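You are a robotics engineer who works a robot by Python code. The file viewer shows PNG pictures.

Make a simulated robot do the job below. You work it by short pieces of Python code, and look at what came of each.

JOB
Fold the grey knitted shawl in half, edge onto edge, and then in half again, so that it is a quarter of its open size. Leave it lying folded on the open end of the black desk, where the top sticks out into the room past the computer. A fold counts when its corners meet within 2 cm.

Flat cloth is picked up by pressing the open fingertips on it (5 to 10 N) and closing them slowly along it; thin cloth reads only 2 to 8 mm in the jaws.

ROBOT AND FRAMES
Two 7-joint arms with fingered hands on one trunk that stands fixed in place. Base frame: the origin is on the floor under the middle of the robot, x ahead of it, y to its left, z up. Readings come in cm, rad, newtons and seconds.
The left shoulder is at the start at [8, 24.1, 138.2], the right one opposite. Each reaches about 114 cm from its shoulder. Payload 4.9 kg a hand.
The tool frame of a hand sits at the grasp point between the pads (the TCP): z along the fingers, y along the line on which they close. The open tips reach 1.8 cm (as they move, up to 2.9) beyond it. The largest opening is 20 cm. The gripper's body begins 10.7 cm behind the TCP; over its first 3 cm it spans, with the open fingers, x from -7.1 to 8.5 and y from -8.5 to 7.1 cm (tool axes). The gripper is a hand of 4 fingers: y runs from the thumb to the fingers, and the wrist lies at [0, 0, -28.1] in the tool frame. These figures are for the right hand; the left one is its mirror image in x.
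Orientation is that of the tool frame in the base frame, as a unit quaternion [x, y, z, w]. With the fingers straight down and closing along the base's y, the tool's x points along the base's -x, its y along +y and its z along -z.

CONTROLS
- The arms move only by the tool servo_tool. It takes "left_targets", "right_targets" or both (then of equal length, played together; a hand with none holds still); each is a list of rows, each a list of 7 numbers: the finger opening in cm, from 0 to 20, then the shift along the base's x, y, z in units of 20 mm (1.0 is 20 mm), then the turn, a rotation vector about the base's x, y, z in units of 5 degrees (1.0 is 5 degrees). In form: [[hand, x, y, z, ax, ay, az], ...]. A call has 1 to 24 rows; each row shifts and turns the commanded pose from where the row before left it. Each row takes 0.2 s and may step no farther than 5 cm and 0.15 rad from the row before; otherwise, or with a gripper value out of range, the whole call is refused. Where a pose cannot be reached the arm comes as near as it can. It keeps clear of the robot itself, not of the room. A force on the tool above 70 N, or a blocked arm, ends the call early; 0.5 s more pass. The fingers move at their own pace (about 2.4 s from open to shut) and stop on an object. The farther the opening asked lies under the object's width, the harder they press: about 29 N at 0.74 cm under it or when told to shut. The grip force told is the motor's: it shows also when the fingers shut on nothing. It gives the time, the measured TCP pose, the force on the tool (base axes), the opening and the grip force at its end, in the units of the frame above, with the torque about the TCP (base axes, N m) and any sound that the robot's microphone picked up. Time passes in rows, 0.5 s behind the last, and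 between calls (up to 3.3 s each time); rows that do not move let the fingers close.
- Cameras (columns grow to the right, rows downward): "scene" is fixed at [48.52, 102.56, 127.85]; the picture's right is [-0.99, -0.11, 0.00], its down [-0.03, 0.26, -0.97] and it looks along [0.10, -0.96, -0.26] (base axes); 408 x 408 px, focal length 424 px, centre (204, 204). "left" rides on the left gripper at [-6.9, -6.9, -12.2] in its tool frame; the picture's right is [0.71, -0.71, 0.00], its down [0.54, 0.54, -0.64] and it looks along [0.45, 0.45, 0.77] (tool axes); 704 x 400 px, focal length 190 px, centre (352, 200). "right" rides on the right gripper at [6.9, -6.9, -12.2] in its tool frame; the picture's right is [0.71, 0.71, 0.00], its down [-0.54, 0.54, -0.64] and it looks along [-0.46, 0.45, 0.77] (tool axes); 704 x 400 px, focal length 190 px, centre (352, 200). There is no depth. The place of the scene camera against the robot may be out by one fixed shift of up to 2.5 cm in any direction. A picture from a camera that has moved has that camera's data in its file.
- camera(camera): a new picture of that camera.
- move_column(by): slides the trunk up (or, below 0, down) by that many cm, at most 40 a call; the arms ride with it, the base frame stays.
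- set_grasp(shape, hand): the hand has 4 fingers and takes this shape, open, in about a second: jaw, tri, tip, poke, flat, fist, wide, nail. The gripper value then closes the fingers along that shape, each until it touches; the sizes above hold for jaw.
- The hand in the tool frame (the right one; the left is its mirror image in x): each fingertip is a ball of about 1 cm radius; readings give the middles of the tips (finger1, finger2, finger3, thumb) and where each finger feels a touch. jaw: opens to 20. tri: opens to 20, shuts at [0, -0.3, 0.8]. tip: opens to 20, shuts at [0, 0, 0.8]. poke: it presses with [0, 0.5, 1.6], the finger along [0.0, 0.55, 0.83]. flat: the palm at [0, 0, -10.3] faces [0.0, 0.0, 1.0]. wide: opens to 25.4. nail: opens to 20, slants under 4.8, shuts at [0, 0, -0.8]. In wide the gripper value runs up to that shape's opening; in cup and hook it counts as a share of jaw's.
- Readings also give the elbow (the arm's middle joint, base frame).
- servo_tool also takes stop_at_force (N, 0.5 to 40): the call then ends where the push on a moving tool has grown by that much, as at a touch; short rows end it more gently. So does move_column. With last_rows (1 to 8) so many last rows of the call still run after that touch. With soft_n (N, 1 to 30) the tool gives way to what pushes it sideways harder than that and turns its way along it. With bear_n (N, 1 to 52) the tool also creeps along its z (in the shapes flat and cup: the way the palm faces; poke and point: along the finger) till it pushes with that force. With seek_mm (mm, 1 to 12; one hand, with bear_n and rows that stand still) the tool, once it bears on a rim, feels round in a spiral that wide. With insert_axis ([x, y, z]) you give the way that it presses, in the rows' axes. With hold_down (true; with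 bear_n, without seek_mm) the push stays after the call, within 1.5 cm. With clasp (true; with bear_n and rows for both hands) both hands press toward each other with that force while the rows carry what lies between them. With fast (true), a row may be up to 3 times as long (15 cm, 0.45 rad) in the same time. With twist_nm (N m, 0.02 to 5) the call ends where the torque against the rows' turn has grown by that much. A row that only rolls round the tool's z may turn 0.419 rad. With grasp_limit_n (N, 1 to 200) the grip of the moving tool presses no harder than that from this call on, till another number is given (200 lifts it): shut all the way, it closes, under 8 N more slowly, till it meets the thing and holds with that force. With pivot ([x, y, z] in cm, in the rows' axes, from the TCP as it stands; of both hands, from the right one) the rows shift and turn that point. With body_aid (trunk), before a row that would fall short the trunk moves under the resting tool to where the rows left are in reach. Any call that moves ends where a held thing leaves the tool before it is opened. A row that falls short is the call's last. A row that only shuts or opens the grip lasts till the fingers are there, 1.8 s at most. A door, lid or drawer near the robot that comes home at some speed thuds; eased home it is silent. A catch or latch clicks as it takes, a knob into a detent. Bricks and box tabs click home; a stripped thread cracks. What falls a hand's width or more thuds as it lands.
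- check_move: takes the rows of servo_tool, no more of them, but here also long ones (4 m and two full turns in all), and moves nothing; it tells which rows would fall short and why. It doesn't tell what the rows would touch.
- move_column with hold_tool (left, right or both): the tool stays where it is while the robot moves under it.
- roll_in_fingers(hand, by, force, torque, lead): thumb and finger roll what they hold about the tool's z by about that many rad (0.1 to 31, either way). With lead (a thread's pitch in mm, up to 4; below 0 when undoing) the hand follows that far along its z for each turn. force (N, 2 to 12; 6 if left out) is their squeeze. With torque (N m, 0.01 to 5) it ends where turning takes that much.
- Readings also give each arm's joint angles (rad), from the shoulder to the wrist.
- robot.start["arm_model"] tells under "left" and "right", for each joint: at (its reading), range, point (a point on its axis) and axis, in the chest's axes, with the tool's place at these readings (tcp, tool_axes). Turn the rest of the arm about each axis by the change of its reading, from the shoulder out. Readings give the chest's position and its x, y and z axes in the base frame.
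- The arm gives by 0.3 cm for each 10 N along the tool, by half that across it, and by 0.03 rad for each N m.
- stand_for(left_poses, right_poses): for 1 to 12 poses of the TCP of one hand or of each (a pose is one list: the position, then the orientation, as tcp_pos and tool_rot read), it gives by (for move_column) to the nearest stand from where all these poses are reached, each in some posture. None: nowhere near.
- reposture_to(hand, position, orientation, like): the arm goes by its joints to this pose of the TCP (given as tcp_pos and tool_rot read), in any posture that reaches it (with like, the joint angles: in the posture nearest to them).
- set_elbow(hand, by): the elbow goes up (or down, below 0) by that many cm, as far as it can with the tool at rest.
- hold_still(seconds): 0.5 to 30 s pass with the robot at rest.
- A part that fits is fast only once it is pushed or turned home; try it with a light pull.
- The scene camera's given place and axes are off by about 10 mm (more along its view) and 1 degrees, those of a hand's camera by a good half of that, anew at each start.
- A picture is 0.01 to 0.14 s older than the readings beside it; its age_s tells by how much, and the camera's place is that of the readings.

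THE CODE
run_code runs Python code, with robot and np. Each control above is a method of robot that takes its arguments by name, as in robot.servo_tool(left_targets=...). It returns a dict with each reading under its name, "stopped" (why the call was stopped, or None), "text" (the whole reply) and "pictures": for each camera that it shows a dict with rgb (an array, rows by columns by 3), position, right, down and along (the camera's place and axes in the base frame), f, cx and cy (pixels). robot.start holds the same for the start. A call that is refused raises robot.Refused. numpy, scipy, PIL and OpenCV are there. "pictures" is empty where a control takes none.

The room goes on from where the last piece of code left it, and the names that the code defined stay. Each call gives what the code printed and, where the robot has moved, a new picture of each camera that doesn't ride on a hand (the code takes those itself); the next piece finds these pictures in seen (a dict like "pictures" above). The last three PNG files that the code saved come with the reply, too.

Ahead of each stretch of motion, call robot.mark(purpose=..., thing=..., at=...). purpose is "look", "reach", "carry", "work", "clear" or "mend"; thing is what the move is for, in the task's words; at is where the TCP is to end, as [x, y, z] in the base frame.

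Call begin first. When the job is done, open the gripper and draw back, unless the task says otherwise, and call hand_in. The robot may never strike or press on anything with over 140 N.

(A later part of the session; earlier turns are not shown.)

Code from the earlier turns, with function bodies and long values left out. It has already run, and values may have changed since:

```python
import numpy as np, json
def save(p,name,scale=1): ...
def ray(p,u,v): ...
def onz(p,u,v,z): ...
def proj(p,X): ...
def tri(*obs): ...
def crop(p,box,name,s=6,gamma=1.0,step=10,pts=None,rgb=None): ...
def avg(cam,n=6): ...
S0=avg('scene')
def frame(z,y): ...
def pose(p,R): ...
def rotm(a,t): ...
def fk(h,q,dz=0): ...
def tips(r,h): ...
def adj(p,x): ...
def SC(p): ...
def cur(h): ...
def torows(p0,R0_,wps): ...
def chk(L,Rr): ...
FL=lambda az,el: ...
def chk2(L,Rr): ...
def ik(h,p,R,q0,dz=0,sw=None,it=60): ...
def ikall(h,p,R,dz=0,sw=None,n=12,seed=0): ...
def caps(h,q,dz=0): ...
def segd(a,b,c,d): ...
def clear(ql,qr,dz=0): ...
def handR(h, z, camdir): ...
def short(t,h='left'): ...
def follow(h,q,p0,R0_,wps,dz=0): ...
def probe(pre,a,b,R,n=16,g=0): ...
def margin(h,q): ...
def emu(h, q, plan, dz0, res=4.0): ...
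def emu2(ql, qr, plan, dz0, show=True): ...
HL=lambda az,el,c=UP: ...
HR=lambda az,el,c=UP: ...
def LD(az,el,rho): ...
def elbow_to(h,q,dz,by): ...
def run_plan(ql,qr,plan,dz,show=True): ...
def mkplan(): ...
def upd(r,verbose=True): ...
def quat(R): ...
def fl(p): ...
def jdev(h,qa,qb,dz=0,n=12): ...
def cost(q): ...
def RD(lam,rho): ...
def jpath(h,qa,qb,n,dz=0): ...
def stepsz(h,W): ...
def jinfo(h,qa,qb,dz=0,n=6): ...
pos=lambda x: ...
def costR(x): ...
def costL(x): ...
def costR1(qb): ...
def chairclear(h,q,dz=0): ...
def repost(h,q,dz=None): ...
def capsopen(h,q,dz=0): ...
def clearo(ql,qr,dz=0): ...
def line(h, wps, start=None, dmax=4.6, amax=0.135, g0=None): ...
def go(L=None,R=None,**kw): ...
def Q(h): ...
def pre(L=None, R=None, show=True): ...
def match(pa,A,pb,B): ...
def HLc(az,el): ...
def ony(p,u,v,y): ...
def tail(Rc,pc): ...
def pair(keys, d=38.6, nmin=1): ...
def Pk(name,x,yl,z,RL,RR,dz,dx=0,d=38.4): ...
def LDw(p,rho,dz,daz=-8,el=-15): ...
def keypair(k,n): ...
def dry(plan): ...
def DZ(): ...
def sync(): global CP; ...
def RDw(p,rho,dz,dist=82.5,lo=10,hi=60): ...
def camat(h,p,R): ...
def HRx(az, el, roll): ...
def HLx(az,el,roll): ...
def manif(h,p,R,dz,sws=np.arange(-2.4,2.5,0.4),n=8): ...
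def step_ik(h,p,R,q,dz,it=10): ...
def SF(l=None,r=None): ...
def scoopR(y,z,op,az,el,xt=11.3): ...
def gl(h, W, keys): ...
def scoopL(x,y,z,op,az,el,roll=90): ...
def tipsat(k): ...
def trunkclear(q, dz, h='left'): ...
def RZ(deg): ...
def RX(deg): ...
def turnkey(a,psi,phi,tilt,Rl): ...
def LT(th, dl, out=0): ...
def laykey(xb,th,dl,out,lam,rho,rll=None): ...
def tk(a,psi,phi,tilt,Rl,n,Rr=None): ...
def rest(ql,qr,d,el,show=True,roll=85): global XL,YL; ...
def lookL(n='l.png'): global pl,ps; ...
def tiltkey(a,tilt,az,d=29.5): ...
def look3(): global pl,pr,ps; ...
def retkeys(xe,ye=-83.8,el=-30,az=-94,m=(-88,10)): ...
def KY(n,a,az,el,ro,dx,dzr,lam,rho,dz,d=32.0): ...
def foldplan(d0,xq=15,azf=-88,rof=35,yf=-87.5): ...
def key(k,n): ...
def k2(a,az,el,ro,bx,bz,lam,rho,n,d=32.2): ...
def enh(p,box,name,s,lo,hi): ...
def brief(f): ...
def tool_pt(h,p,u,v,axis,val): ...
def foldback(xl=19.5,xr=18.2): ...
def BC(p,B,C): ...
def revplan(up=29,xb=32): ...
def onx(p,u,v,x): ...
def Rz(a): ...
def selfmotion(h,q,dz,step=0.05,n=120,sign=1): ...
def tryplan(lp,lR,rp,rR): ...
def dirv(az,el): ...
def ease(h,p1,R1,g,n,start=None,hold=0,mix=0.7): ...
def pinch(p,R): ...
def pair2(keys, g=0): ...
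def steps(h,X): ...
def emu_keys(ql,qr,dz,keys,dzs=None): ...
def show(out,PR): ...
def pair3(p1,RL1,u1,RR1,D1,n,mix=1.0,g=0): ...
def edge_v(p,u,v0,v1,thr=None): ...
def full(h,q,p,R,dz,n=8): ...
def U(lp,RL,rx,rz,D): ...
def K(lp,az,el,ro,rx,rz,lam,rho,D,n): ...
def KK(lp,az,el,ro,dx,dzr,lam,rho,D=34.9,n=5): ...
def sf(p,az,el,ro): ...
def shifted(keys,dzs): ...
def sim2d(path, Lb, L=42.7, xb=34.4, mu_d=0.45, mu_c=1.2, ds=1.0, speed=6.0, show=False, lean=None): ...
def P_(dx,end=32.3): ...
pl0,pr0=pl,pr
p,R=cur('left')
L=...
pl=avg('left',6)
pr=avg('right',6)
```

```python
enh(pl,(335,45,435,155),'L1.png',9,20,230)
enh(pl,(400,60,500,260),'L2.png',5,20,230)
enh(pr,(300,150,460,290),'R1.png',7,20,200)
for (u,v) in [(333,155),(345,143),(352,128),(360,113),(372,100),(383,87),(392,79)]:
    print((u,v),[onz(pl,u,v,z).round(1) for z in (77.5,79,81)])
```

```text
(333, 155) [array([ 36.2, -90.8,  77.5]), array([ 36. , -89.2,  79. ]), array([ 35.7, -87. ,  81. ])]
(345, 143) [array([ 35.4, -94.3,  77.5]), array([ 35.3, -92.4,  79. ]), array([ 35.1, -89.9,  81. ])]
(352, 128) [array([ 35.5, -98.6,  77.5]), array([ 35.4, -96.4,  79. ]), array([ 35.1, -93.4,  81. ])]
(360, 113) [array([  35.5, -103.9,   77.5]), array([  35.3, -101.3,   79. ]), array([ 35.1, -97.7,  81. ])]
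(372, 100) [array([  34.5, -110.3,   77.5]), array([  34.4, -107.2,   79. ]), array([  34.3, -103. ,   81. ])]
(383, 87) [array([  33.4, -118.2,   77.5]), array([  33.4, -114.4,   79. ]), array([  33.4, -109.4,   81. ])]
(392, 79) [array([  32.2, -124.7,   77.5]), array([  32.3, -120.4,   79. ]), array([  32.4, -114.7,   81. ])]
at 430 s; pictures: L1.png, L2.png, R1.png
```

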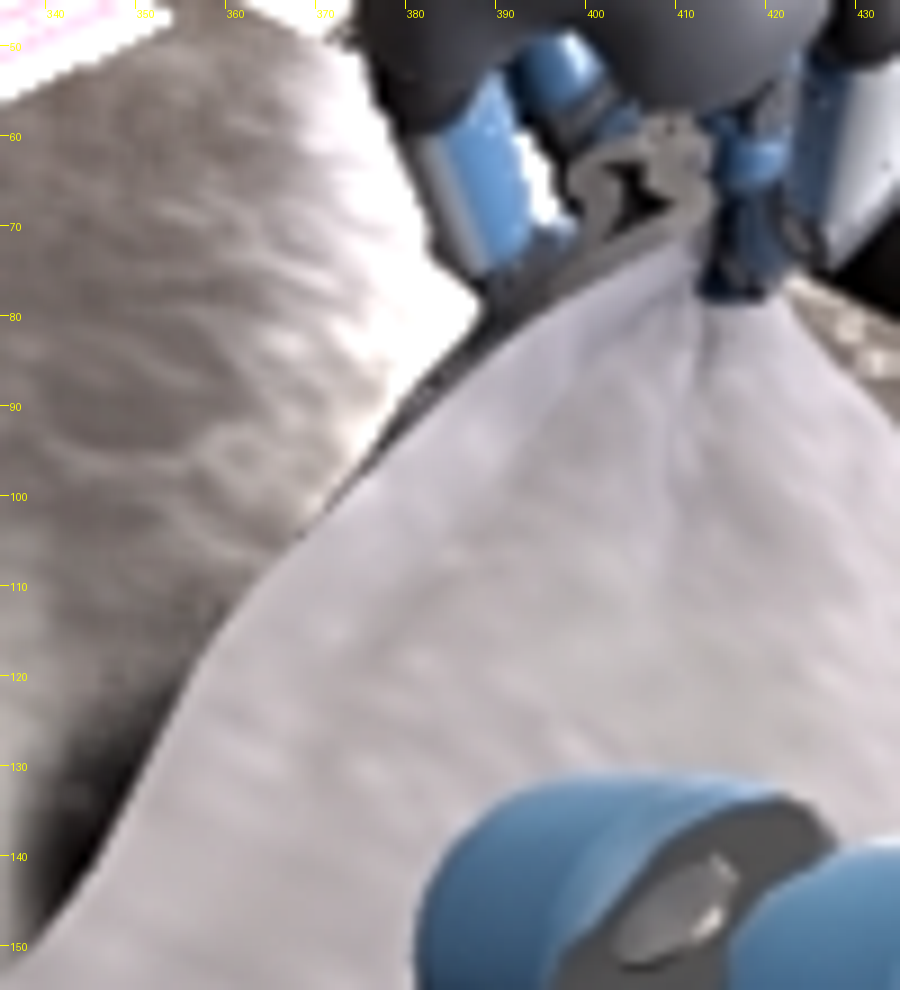

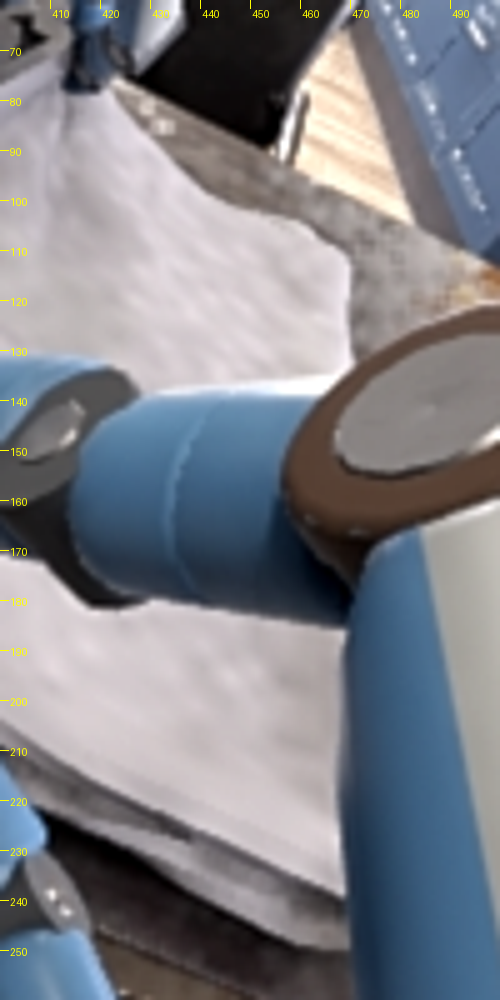

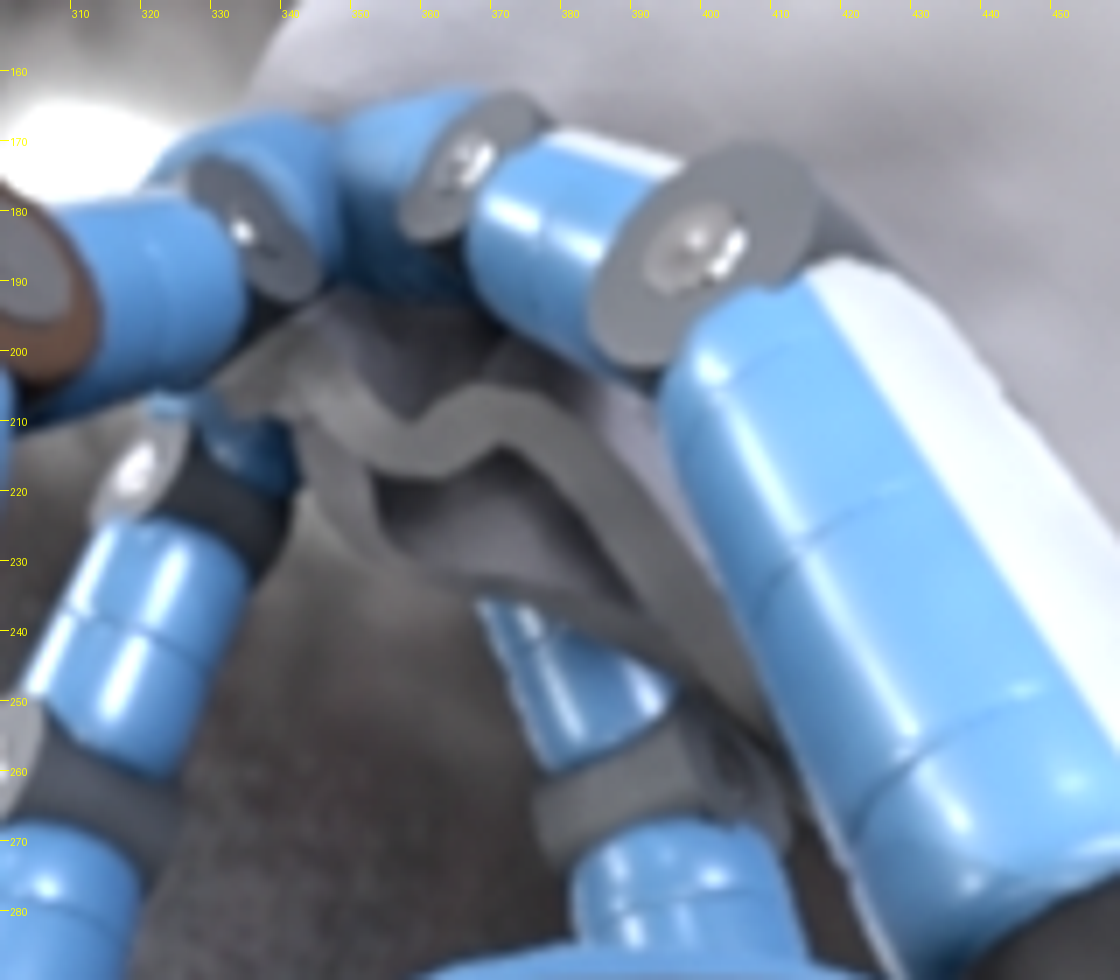

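```python
import cv2
def sil_right(p,rows,u0,u1):
    g=p['rgb'].astype(float); out=[]
    for v in rows:
        s=g[v,u0:u1].mean(1); d=np.diff(s); i=np.argmin(d); out.append((u0+i+1.0,v+0.5))
    return out
S=sil_right(pl0,range(118,228,10),465,505)
for (u,v) in S: print((u,v),onz(pl0,u,v,77.4).round(1),onz(pl0,u,v,78).round(1))
print()
S=sil_right(pl,range(112,134,5),460,480)
for (u,v) in S: print((u,v),onz(pl,u,v,77.4).round(1),onz(pl,u,v,78).round(1))
print('ridge lower',[onz(pl,u,v,76.0).round(1) for u,v in [(352,194),(382,209),(420,228),(445,243),(462,250),(470,250)]])
print('ridge upper',[onz(pl,u,v,77.6).round(1) for u,v in [(352,183),(382,199),(420,217),(445,228),(468,238)]])
enh(pr,(330,0,470,170),'R1.png',6,20,220)
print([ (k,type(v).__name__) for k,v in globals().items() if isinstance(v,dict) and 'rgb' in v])
```

```text
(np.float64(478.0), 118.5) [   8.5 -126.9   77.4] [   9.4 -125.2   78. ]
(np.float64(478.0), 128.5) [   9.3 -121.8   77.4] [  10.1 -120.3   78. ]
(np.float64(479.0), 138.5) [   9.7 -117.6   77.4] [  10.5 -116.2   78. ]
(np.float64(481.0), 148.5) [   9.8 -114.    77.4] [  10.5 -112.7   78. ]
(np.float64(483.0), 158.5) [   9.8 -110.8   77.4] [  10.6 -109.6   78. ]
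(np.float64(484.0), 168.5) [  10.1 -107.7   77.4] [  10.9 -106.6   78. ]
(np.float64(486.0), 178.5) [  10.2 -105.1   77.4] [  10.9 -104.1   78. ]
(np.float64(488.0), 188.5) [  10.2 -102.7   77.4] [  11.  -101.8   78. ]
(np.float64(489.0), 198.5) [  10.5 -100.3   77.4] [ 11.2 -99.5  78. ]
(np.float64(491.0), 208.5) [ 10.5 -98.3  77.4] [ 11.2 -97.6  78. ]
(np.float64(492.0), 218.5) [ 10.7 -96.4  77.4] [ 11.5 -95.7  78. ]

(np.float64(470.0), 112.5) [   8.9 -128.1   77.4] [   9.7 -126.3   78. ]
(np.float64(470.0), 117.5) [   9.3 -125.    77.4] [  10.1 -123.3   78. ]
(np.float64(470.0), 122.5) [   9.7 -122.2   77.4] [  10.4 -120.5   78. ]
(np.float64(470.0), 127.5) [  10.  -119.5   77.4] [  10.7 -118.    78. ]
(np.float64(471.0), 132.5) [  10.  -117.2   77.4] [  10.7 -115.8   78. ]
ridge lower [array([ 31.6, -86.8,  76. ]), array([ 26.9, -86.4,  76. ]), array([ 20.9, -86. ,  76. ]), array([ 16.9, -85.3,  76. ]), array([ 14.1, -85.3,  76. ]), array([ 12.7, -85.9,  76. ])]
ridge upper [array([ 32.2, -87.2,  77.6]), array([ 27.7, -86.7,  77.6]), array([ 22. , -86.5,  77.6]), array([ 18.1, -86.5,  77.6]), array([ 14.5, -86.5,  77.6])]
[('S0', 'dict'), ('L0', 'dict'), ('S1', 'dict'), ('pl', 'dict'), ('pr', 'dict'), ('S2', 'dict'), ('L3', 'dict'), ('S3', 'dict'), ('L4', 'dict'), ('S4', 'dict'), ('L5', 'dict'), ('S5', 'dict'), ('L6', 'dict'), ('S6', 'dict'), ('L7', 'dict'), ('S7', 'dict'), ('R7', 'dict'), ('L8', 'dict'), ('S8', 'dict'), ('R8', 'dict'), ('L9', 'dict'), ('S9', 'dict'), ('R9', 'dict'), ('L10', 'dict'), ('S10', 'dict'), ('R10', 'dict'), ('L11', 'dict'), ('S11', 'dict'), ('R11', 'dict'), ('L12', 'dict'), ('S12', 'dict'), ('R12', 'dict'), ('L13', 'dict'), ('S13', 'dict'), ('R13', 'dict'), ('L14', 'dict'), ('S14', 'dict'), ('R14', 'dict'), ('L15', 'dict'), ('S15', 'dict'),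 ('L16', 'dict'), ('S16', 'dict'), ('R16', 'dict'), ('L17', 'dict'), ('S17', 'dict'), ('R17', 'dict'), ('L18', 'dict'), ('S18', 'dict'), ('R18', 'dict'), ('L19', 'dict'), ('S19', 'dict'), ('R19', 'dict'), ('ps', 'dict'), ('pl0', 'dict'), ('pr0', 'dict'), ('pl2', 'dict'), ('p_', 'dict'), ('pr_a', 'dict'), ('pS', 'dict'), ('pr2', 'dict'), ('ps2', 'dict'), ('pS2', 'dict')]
at 430 s; pictures: R1.png
```

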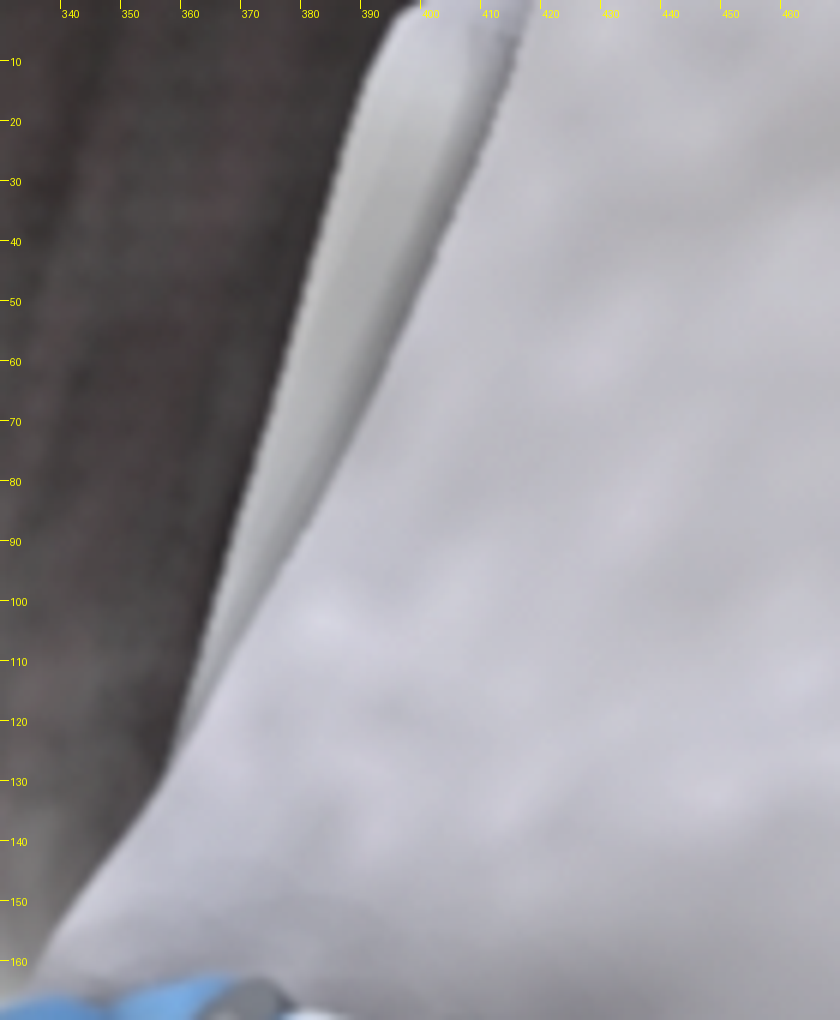

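```python
p,R=cur('right')
Rr=[(p,R,2.5),(p+np.array([0.4,0,0.0]),R,4.2),(p+np.array([1.4,0,0.1]),R,5.5),(p+np.array([2.8,0,0.3]),R,6),(p+np.array([4.2,0,0.7]),R,6.5),(p+np.array([5.4,0,1.4]),R,7.5),(p+np.array([6.2,0,2.2]),R,9)]
pre(None,Rr); print(steps('right',Rr))
for w in Rr:
    g=w[2]/2+1
    print(w[0].round(1),[(w[0]+w[1]@np.array(t)).round(1) for t in ([g,0,.8],[0,g,.8],[-g,0,.8])])
```

```text
left 7 [-1.26  1.01 -0.15  0.99  0.1  -0.7   2.7 ] e0.00 (0.3, 7) [ 20. -15.  79.]
right 7 [ 1.26  1.68 -2.04  0.31  1.26 -1.22 -1.79] e1.61 (0.24, 4) [ 25. -66. 102.]
clear (np.float64(-0.5), 'cam', 'fo') | right hand would fall short: row 5, 6, 7 (row 5: the arm is stretched; short by 1.6 cm and 0.0 rad; no clear posture reaches the last pose from here; it does with the tool turned by [-0.209, -0.279, 0.384] rad about the base axes; with body_aid the robot looks for a place from which the rows are in reach)
(1.46, 0.0)
[  29.4 -121.6   82. ] [array([  27.2, -120.9,   81.4]), array([  30. , -120.9,   79.8]), array([  31. , -123.3,   81.6])]
[  29.8 -121.6   82. ] [array([  26.9, -120.4,   81.3]), array([  30.7, -120.4,   79.2]), array([  32.1, -123.8,   81.7])]
[  30.8 -121.6   82.1] [array([  27.3, -120.1,   81.4]), array([  32. , -120.1,   78.8]), array([  33.6, -124.2,   81.8])]
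[  32.2 -121.6   82.3] [array([  28.5, -119.9,   81.6]), array([  33.5, -119.9,   78.9]), array([  35.2, -124.3,   82. ])]
[  33.6 -121.6   82.7] [array([  29.7, -119.8,   82. ]), array([  35. , -119.8,   79.1]), array([  36.8, -124.4,   82.4])]
[  34.8 -121.6   83.4] [array([  30.5, -119.5,   82.6]), array([  36.4, -119.5,   79.4]), array([  38.5, -124.7,   83.2])]
[  35.6 -121.6   84.2] [array([  30.7, -119.1,   83.4]), array([  37.5, -119.1,   79.6]), array([  39.9, -125.1,   84. ])]
at 430 s; pictures: scene
```

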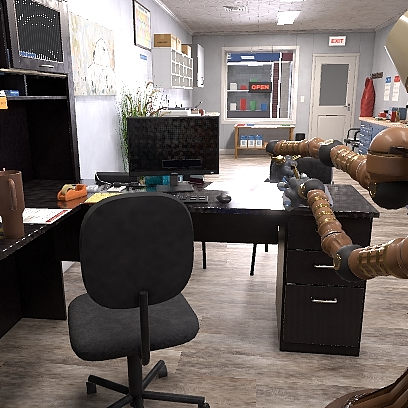

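```python
p,R=cur('right')
def rel(dy,dzz,lam,rho):
    out=[];X=[0,0.4,1.4,2.7,3.9,4.8,5.2,5.3];Y=[0,0,0.1,0.3,0.6,1.0,1.3,1.4];Z=[0,0,0.1,0.3,0.8,1.7,2.6,3.2];G=[2.5,4.2,5.5,6,6.5,7.5,9,10];S=[0,0,0.1,0.25,0.45,0.7,0.9,1]
    for x,y,z,g,s in zip(X,Y,Z,G,S): out.append((p+np.array([x,y*dy,z*dzz]),RD(40+(lam-40)*s,-29+(rho+29)*s),g))
    return out
for a in [(1,1,40,-29),(1,1,45,-20),(0.5,1,48,-15),(1.5,1.2,42,-20)]:
    print(a); Rr=rel(*a); pre(None,Rr); print(steps('right',Rr))
```

```text
(1, 1, 40, -29)
left 8 [-1.26  1.01 -0.15  0.99  0.1  -0.7   2.7 ] e0.00 (0.3, 7) [ 20. -15.  79.]
right 8 [ 1.28  1.71 -2.03  0.36  1.25 -1.24 -1.78] e0.05 (0.31, 4) [ 24. -66. 103.]
clear (np.float64(0.7), 'cam', 'fo') | every row is in reach
(1.33, 0.005)
(1, 1, 45, -20)
left 8 [-1.26  1.01 -0.15  0.99  0.1  -0.7   2.7 ] e0.00 (0.3, 7) [ 20. -15.  79.]
right 8 [ 1.49  1.79 -2.    0.76  1.22 -1.14 -1.49] e0.05 (0.37, 2) [ 15. -68. 107.]
clear (np.float64(3.9), 'fo', 'up') | every row is in reach
(1.33, 0.045)
(0.5, 1, 48, -15)
left 8 [-1.26  1.01 -0.15  0.99  0.1  -0.7   2.7 ] e0.00 (0.3, 7) [ 20. -15.  79.]
right 8 [ 1.54  1.8  -1.99  0.84  1.19 -1.06 -1.39] e0.04 (0.32, 1) [ 13. -68. 107.]
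clear (np.float64(4.0), 'fo', 'up') | every row is in reach
(1.32, 0.07)
(1.5, 1.2, 42, -20)
left 8 [-1.26  1.01 -0.15  0.99  0.1  -0.7   2.7 ] e0.00 (0.3, 7) [ 20. -15.  79.]
right 8 [ 1.46  1.8  -1.98  0.71  1.26 -1.19 -1.55] e0.05 (0.37, 2) [ 16. -68. 107.]
clear (np.float64(3.7), 'fo', 'up') | every row is in reach
(1.53, 0.04)
at 430 s; pictures: scene
```

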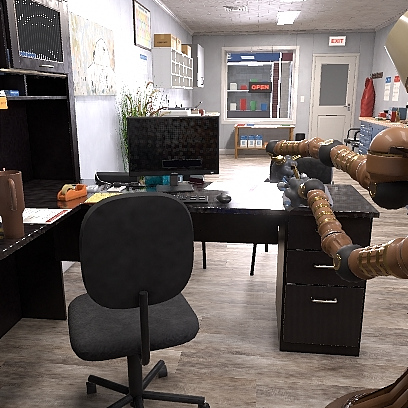

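```python
Rr=rel(1,1.1,42,-20)
for w in Rr:
    g=w[2]/2+1
    print(w[0].round(1),[(w[0]+w[1]@np.array(t)).round(1) for t in ([g,0,.8],[0,g,.8],[-g,0,.8])])
pre(None,Rr)
robot.mark(purpose='clear',thing='grey knitted shawl',at=[float(v) for v in Rr[-1][0]])
plP=pl
r=go(None,Rr)
pl=avg('left',6); pr=avg('right',6)
save(pl,'L.png',2); save(pr,'R.png',2)
print(pr['position'],proj(pr,np.array([33,-126,77])))
```

```text
[  29.4 -121.6   82. ] [array([  27.2, -120.9,   81.4]), array([  30. , -120.9,   79.8]), array([  31. , -123.3,   81.6])]
[  29.8 -121.6   82. ] [array([  26.9, -120.4,   81.3]), array([  30.7, -120.4,   79.2]), array([  32.1, -123.8,   81.7])]
[  30.8 -121.5   82.2] [array([  27.3, -120. ,   81.4]), array([  32. , -120. ,   78.9]), array([  33.6, -124.1,   81.9])]
[  32.1 -121.3   82.4] [array([  28.5, -119.7,   81.5]), array([  33.5, -119.7,   78.9]), array([  35.2, -124. ,   82.2])]
[  33.3 -121.    82.9] [array([  29.5, -119.3,   81.9]), array([  34.9, -119.3,   79.3]), array([  36.6, -123.8,   82.9])]
[  34.2 -120.6   83.9] [array([  30. , -118.6,   82.6]), array([  36.2, -118.6,   80. ]), array([  37.9, -123.7,   84.1])]
[  34.6 -120.3   84.9] [array([  29.8, -117.9,   83.3]), array([  37.1, -117.9,   80.5]), array([  38.9, -123.7,   85.4])]
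[  34.7 -120.2   85.6] [array([  29.5, -117.6,   83.8]), array([  37.5, -117.6,   80.9]), array([  39.4, -123.9,   86.2])]
left 8 [-1.26  1.01 -0.15  0.99  0.1  -0.7   2.7 ] e0.00 (0.3, 7) [ 20. -15.  79.]
right 8 [ 1.44  1.78 -1.98  0.65  1.27 -1.17 -1.59] e0.05 (0.39, 2) [ 17. -68. 106.]
clear (np.float64(3.4), 'fo', 'up') | every row is in reach
t 432.2 stopped None dz -38.7
  left [32.2, -80.0, 84.27] q [-1.26  1.01 -0.15  0.99  0.1  -0.7   2.7 ] el [19.55, -14.37, 79.37] w 6.96 gf 0.1 F [-0.2, 0.3, 0.5]
  right [34.83, -120.07, 85.64] q [ 1.46  1.78 -1.95  0.68  1.23 -1.18 -1.57] el [17.12, -67.48, 106.88] w 8.27 gf 0.1 F [-0.7, -0.2, 0.6]
   ["right joints allow a turn about the tool's z of: [4.712, -1.396]", 'stops so far: 1']
[  28.78 -111.87   97.36] [362.23 152.49]
at 432 s; pictures: scene, L.png, R.png
```

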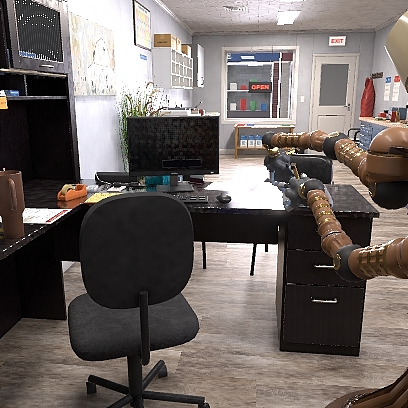

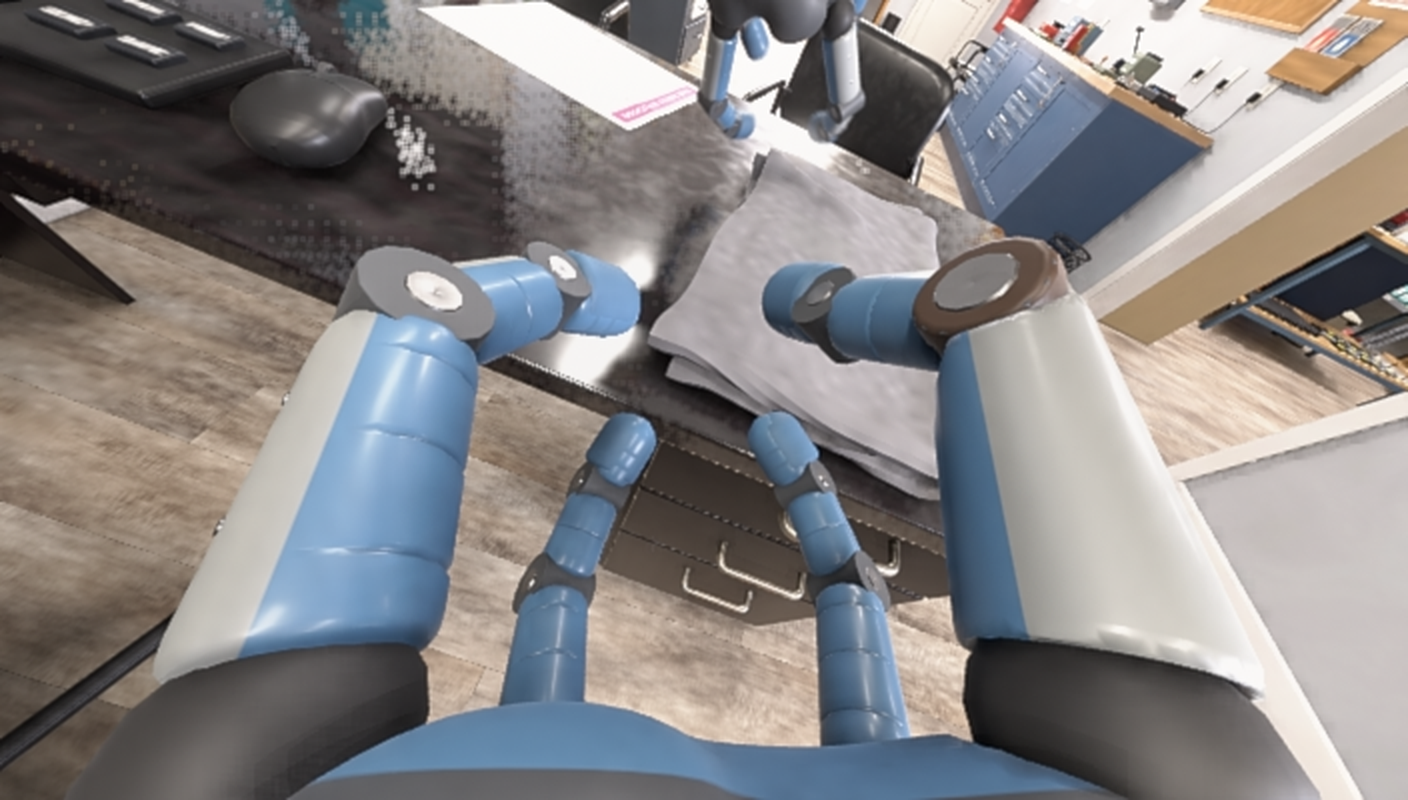

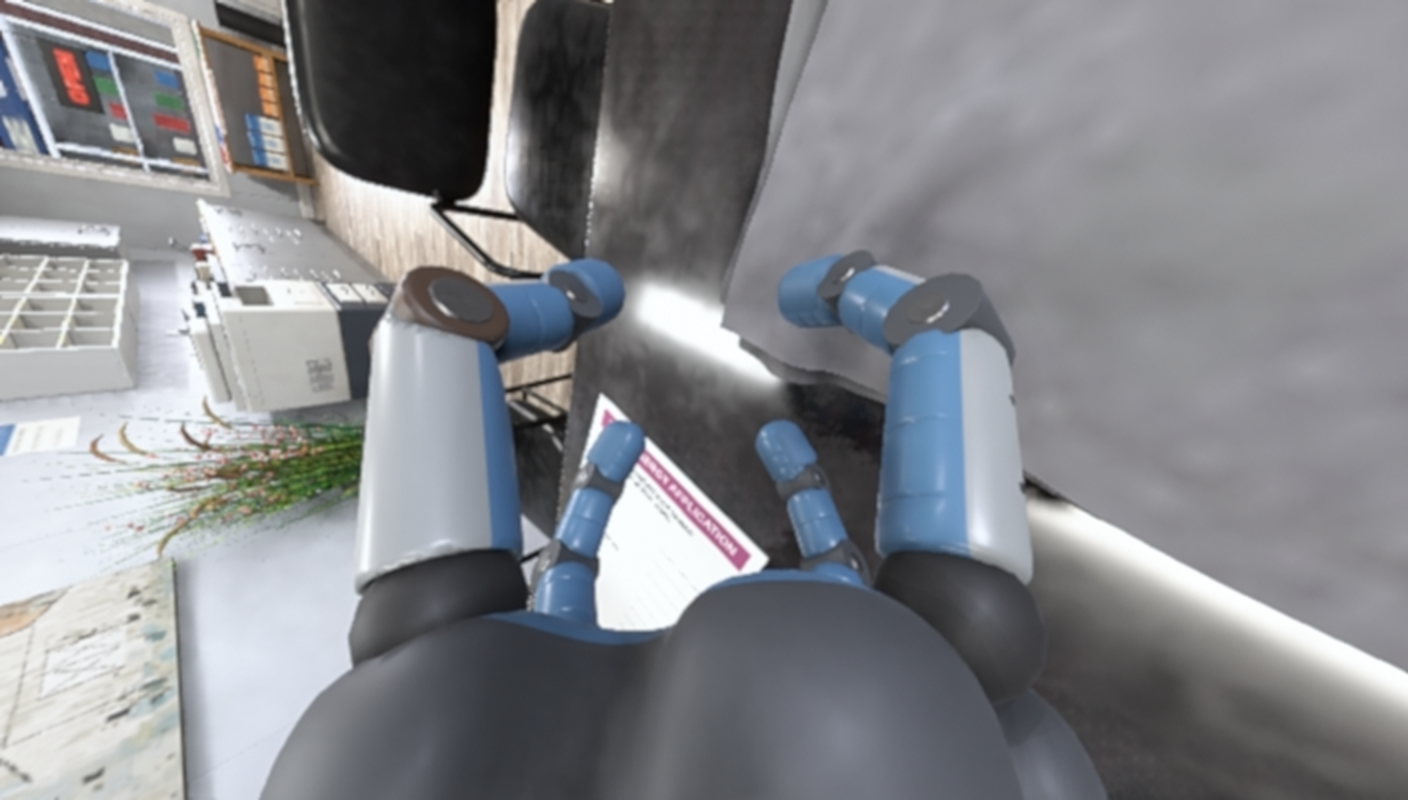

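```python
enh(pr,(340,110,450,215),'R1.png',9,20,200)
enh(pl,(355,55,435,135),'L1.png',12,40,230)
RA=pr; LA=pl
for (u,v) in [(361,163),(370,167),(369,173),(385,184),(392,190),(415,192),(440,201)]:
    print((u,v),[onz(pr,u,v,z).round(1) for z in (76.5,77.3,78)])
```

```text
(361, 163) [array([  34.5, -126.1,   76.5]), array([  34.2, -125.6,   77.3]), array([  34.1, -125.1,   78. ])]
(370, 167) [array([  34.5, -124.6,   76.5]), array([  34.3, -124.1,   77.3]), array([  34.1, -123.7,   78. ])]
(369, 173) [array([  35.3, -124.5,   76.5]), array([  35. , -124. ,   77.3]), array([  34.8, -123.6,   78. ])]
(385, 184) [array([  35.7, -121.8,   76.5]), array([  35.4, -121.4,   77.3]), array([  35.2, -121.1,   78. ])]
(392, 190) [array([  36. , -120.7,   76.5]), array([  35.7, -120.3,   77.3]), array([  35.5, -120. ,   78. ])]
(415, 192) [array([  35.1, -118. ,   76.5]), array([  34.8, -117.7,   77.3]), array([  34.6, -117.5,   78. ])]
(440, 201) [array([  34.8, -115.2,   76.5]), array([  34.6, -115.1,   77.3]), array([  34.4, -114.9,   78. ])]
at 432 s; pictures: R1.png, L1.png
```

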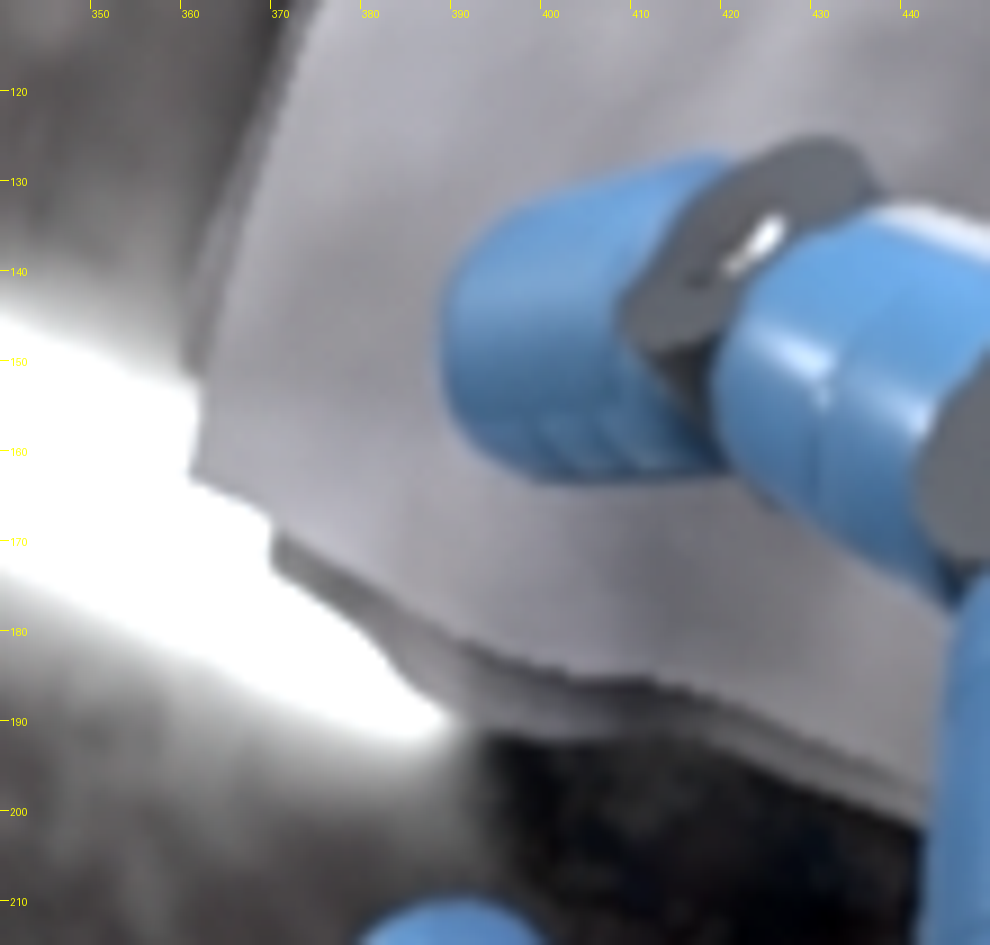

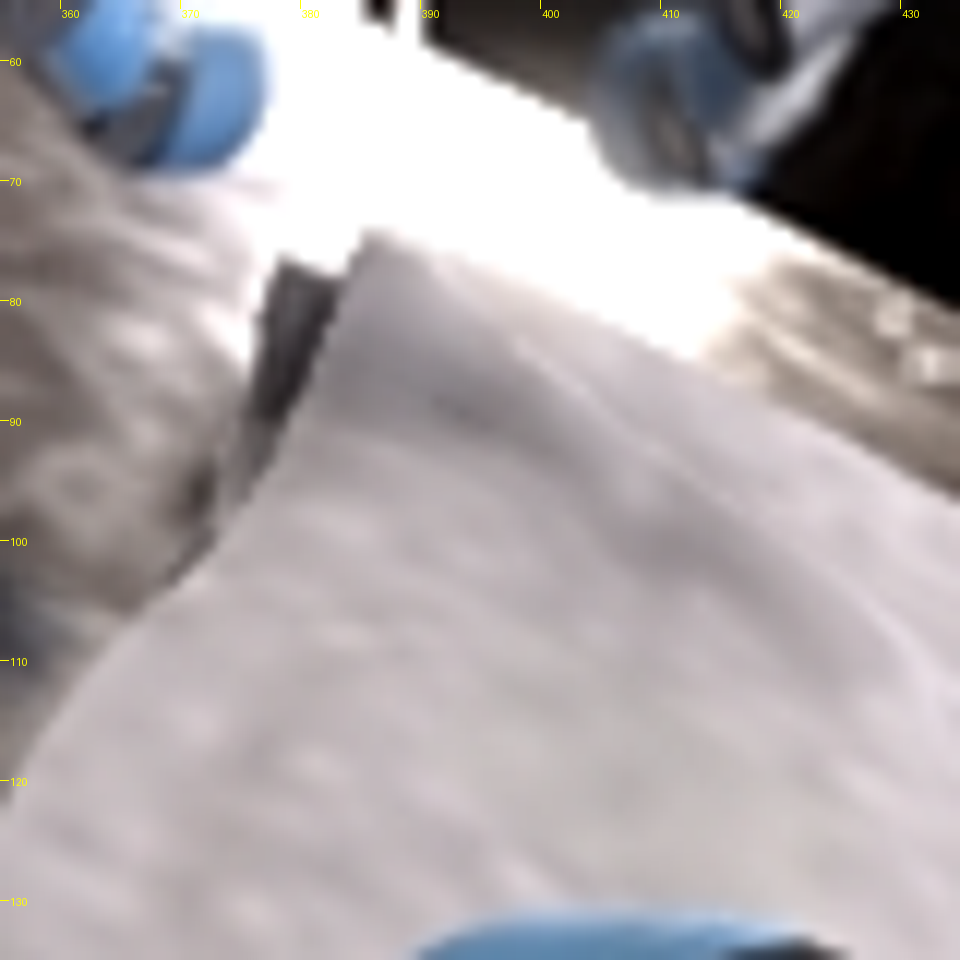

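```python
print('top',tri((pr,361,163),(pl,385.7,74)))
print('2nd',tri((pr,370,173.3),(pl,378.3,76.3)))
print('C',[onz(pr,360,151,z).round(2) for z in (76.2,76.5,76.8)])
for z in (77.4,77.8,78.2,78.6): print(z,onz(pr,361,163,z).round(2),onz(pl,385.7,74,z).round(2),'|',onz(pr,370,173.3,z).round(2),onz(pl,378.3,76.3,z).round(2))
def topview(p,z,x0,x1,y0,y1,s=20,name='T.png',lo=0,hi=255):
    xs=np.arange(x0,x1,1/s); ys=np.arange(y1,y0,-1/s)
    X,Y=np.meshgrid(xs,ys); D=np.stack([X,Y,np.full_like(X,z)],-1)-np.array(p['position'])
    a=D@np.array(p['along']); u=p['cx']+p['f']*(D@np.array(p['right']))/a; v=p['cy']+p['f']*(D@np.array(p['down']))/a
    im=cv2.remap(p['rgb'].astype(np.float32),(u-0.5).astype(np.float32),(v-0.5).astype(np.float32),cv2.INTER_CUBIC); im[a<=0]=0
    im=np.clip((im-lo)/(hi-lo)*255,0,255).astype(np.uint8).copy()
    for x in range(int(np.ceil(x0)),int(x1)+1):
        if x%2==0:
            cv2.line(im,(int((x-x0)*s),0),(int((x-x0)*s),8),(255,255,0),1); cv2.putText(im,str(x),(int((x-x0)*s)-8,22),0,0.4,(255,255,0),1)
    for y in range(int(np.ceil(y0)),int(y1)+1):
        if y%2==0:
            cv2.line(im,(0,int((y1-y)*s)),(8,int((y1-y)*s)),(255,255,0),1); cv2.putText(im,str(y),(10,int((y1-y)*s)+4),0,0.4,(255,255,0),1)
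    from PIL import Image
    Image.fromarray(im).save(name); return im
topview(pr,77.3,6,40,-131,-97,28,'T.png',20,200);
```

```text
top (array([  34.2, -125.4,   77.6]), [0.01, 0.01])
2nd (array([  35.4, -124.3,   76.7]), [0.22, 0.22])
C [array([  33.09, -126.97,   76.2 ]), array([  33.03, -126.76,   76.5 ]), array([  32.97, -126.54,   76.8 ])]
77.4 [  34.22 -125.5    77.4 ] [  34.15 -125.91   77.4 ] | [  34.96 -123.79   77.4 ] [  35.55 -122.58   77.4 ]
77.8 [  34.11 -125.23   77.8 ] [  34.14 -124.75   77.8 ] | [  34.84 -123.55   77.8 ] [  35.51 -121.49   77.8 ]
78.2 [  34.   -124.95   78.2 ] [  34.12 -123.58   78.2 ] | [  34.72 -123.31   78.2 ] [  35.47 -120.4    78.2 ]
78.6 [  33.89 -124.68   78.6 ] [  34.11 -122.42   78.6 ] | [  34.59 -123.07   78.6 ] [  35.42 -119.3    78.6 ]
at 432 s; pictures: T.png
```

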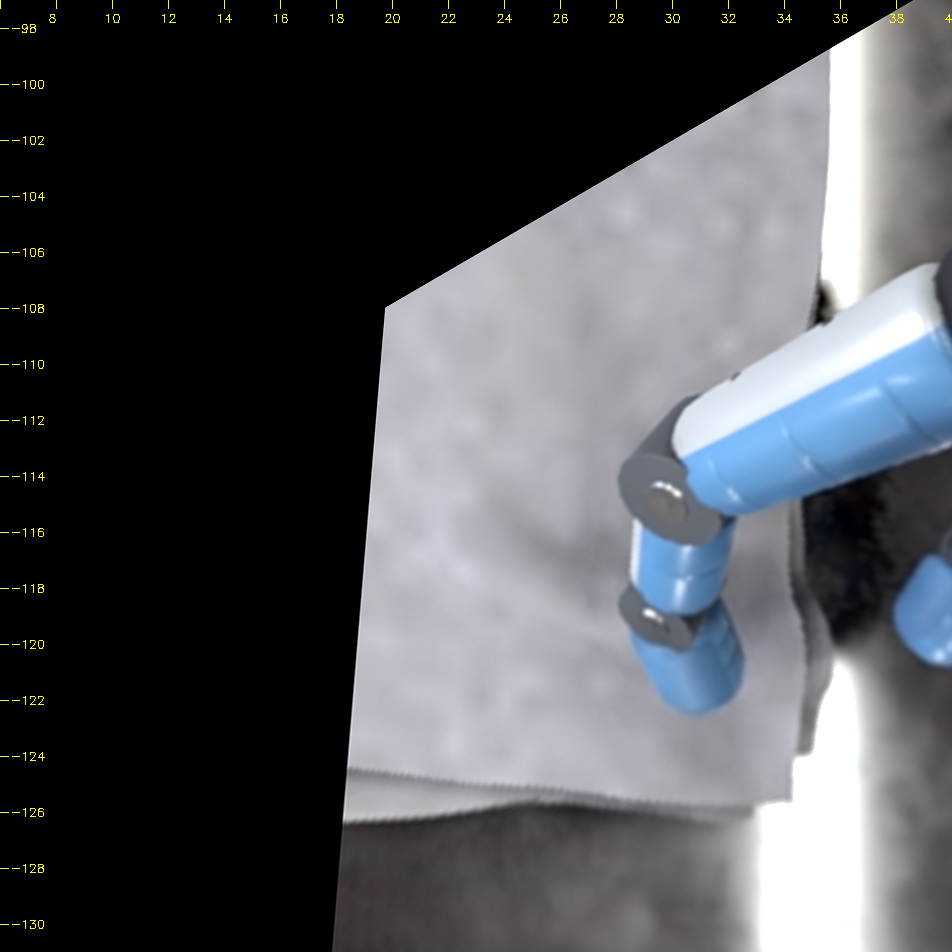

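```python
from PIL import Image, ImageDraw
names=['L3','L4','L5','L6','L7','R7','L8','R8','L9','R9','L10','R10','L11','R11','L12','R12']
def sheet(names,fn,cols=4,w=440):
    h=int(w*400/704); rows=(len(names)+cols-1)//cols
    im=Image.new('RGB',(cols*w,rows*h))
    for i,n in enumerate(names):
        a=Image.fromarray(np.clip(globals()[n]['rgb'],0,255).astype(np.uint8)).resize((w,h)); ImageDraw.Draw(a).text((4,4),n,fill=(255,255,0)); im.paste(a,((i%cols)*w,(i//cols)*h))
    im.save(fn)
sheet(names,'A.png')
sheet(['L13','R13','L14','R14','L15','L16','R16','L17','R17','L18','R18','L19','R19','pl2','pr2','pr_a'],'B.png')
enh(S0,(250,160,408,280),'C.png',7,0,255)
```

```text
at 432 s; pictures: A.png, B.png, C.png
```

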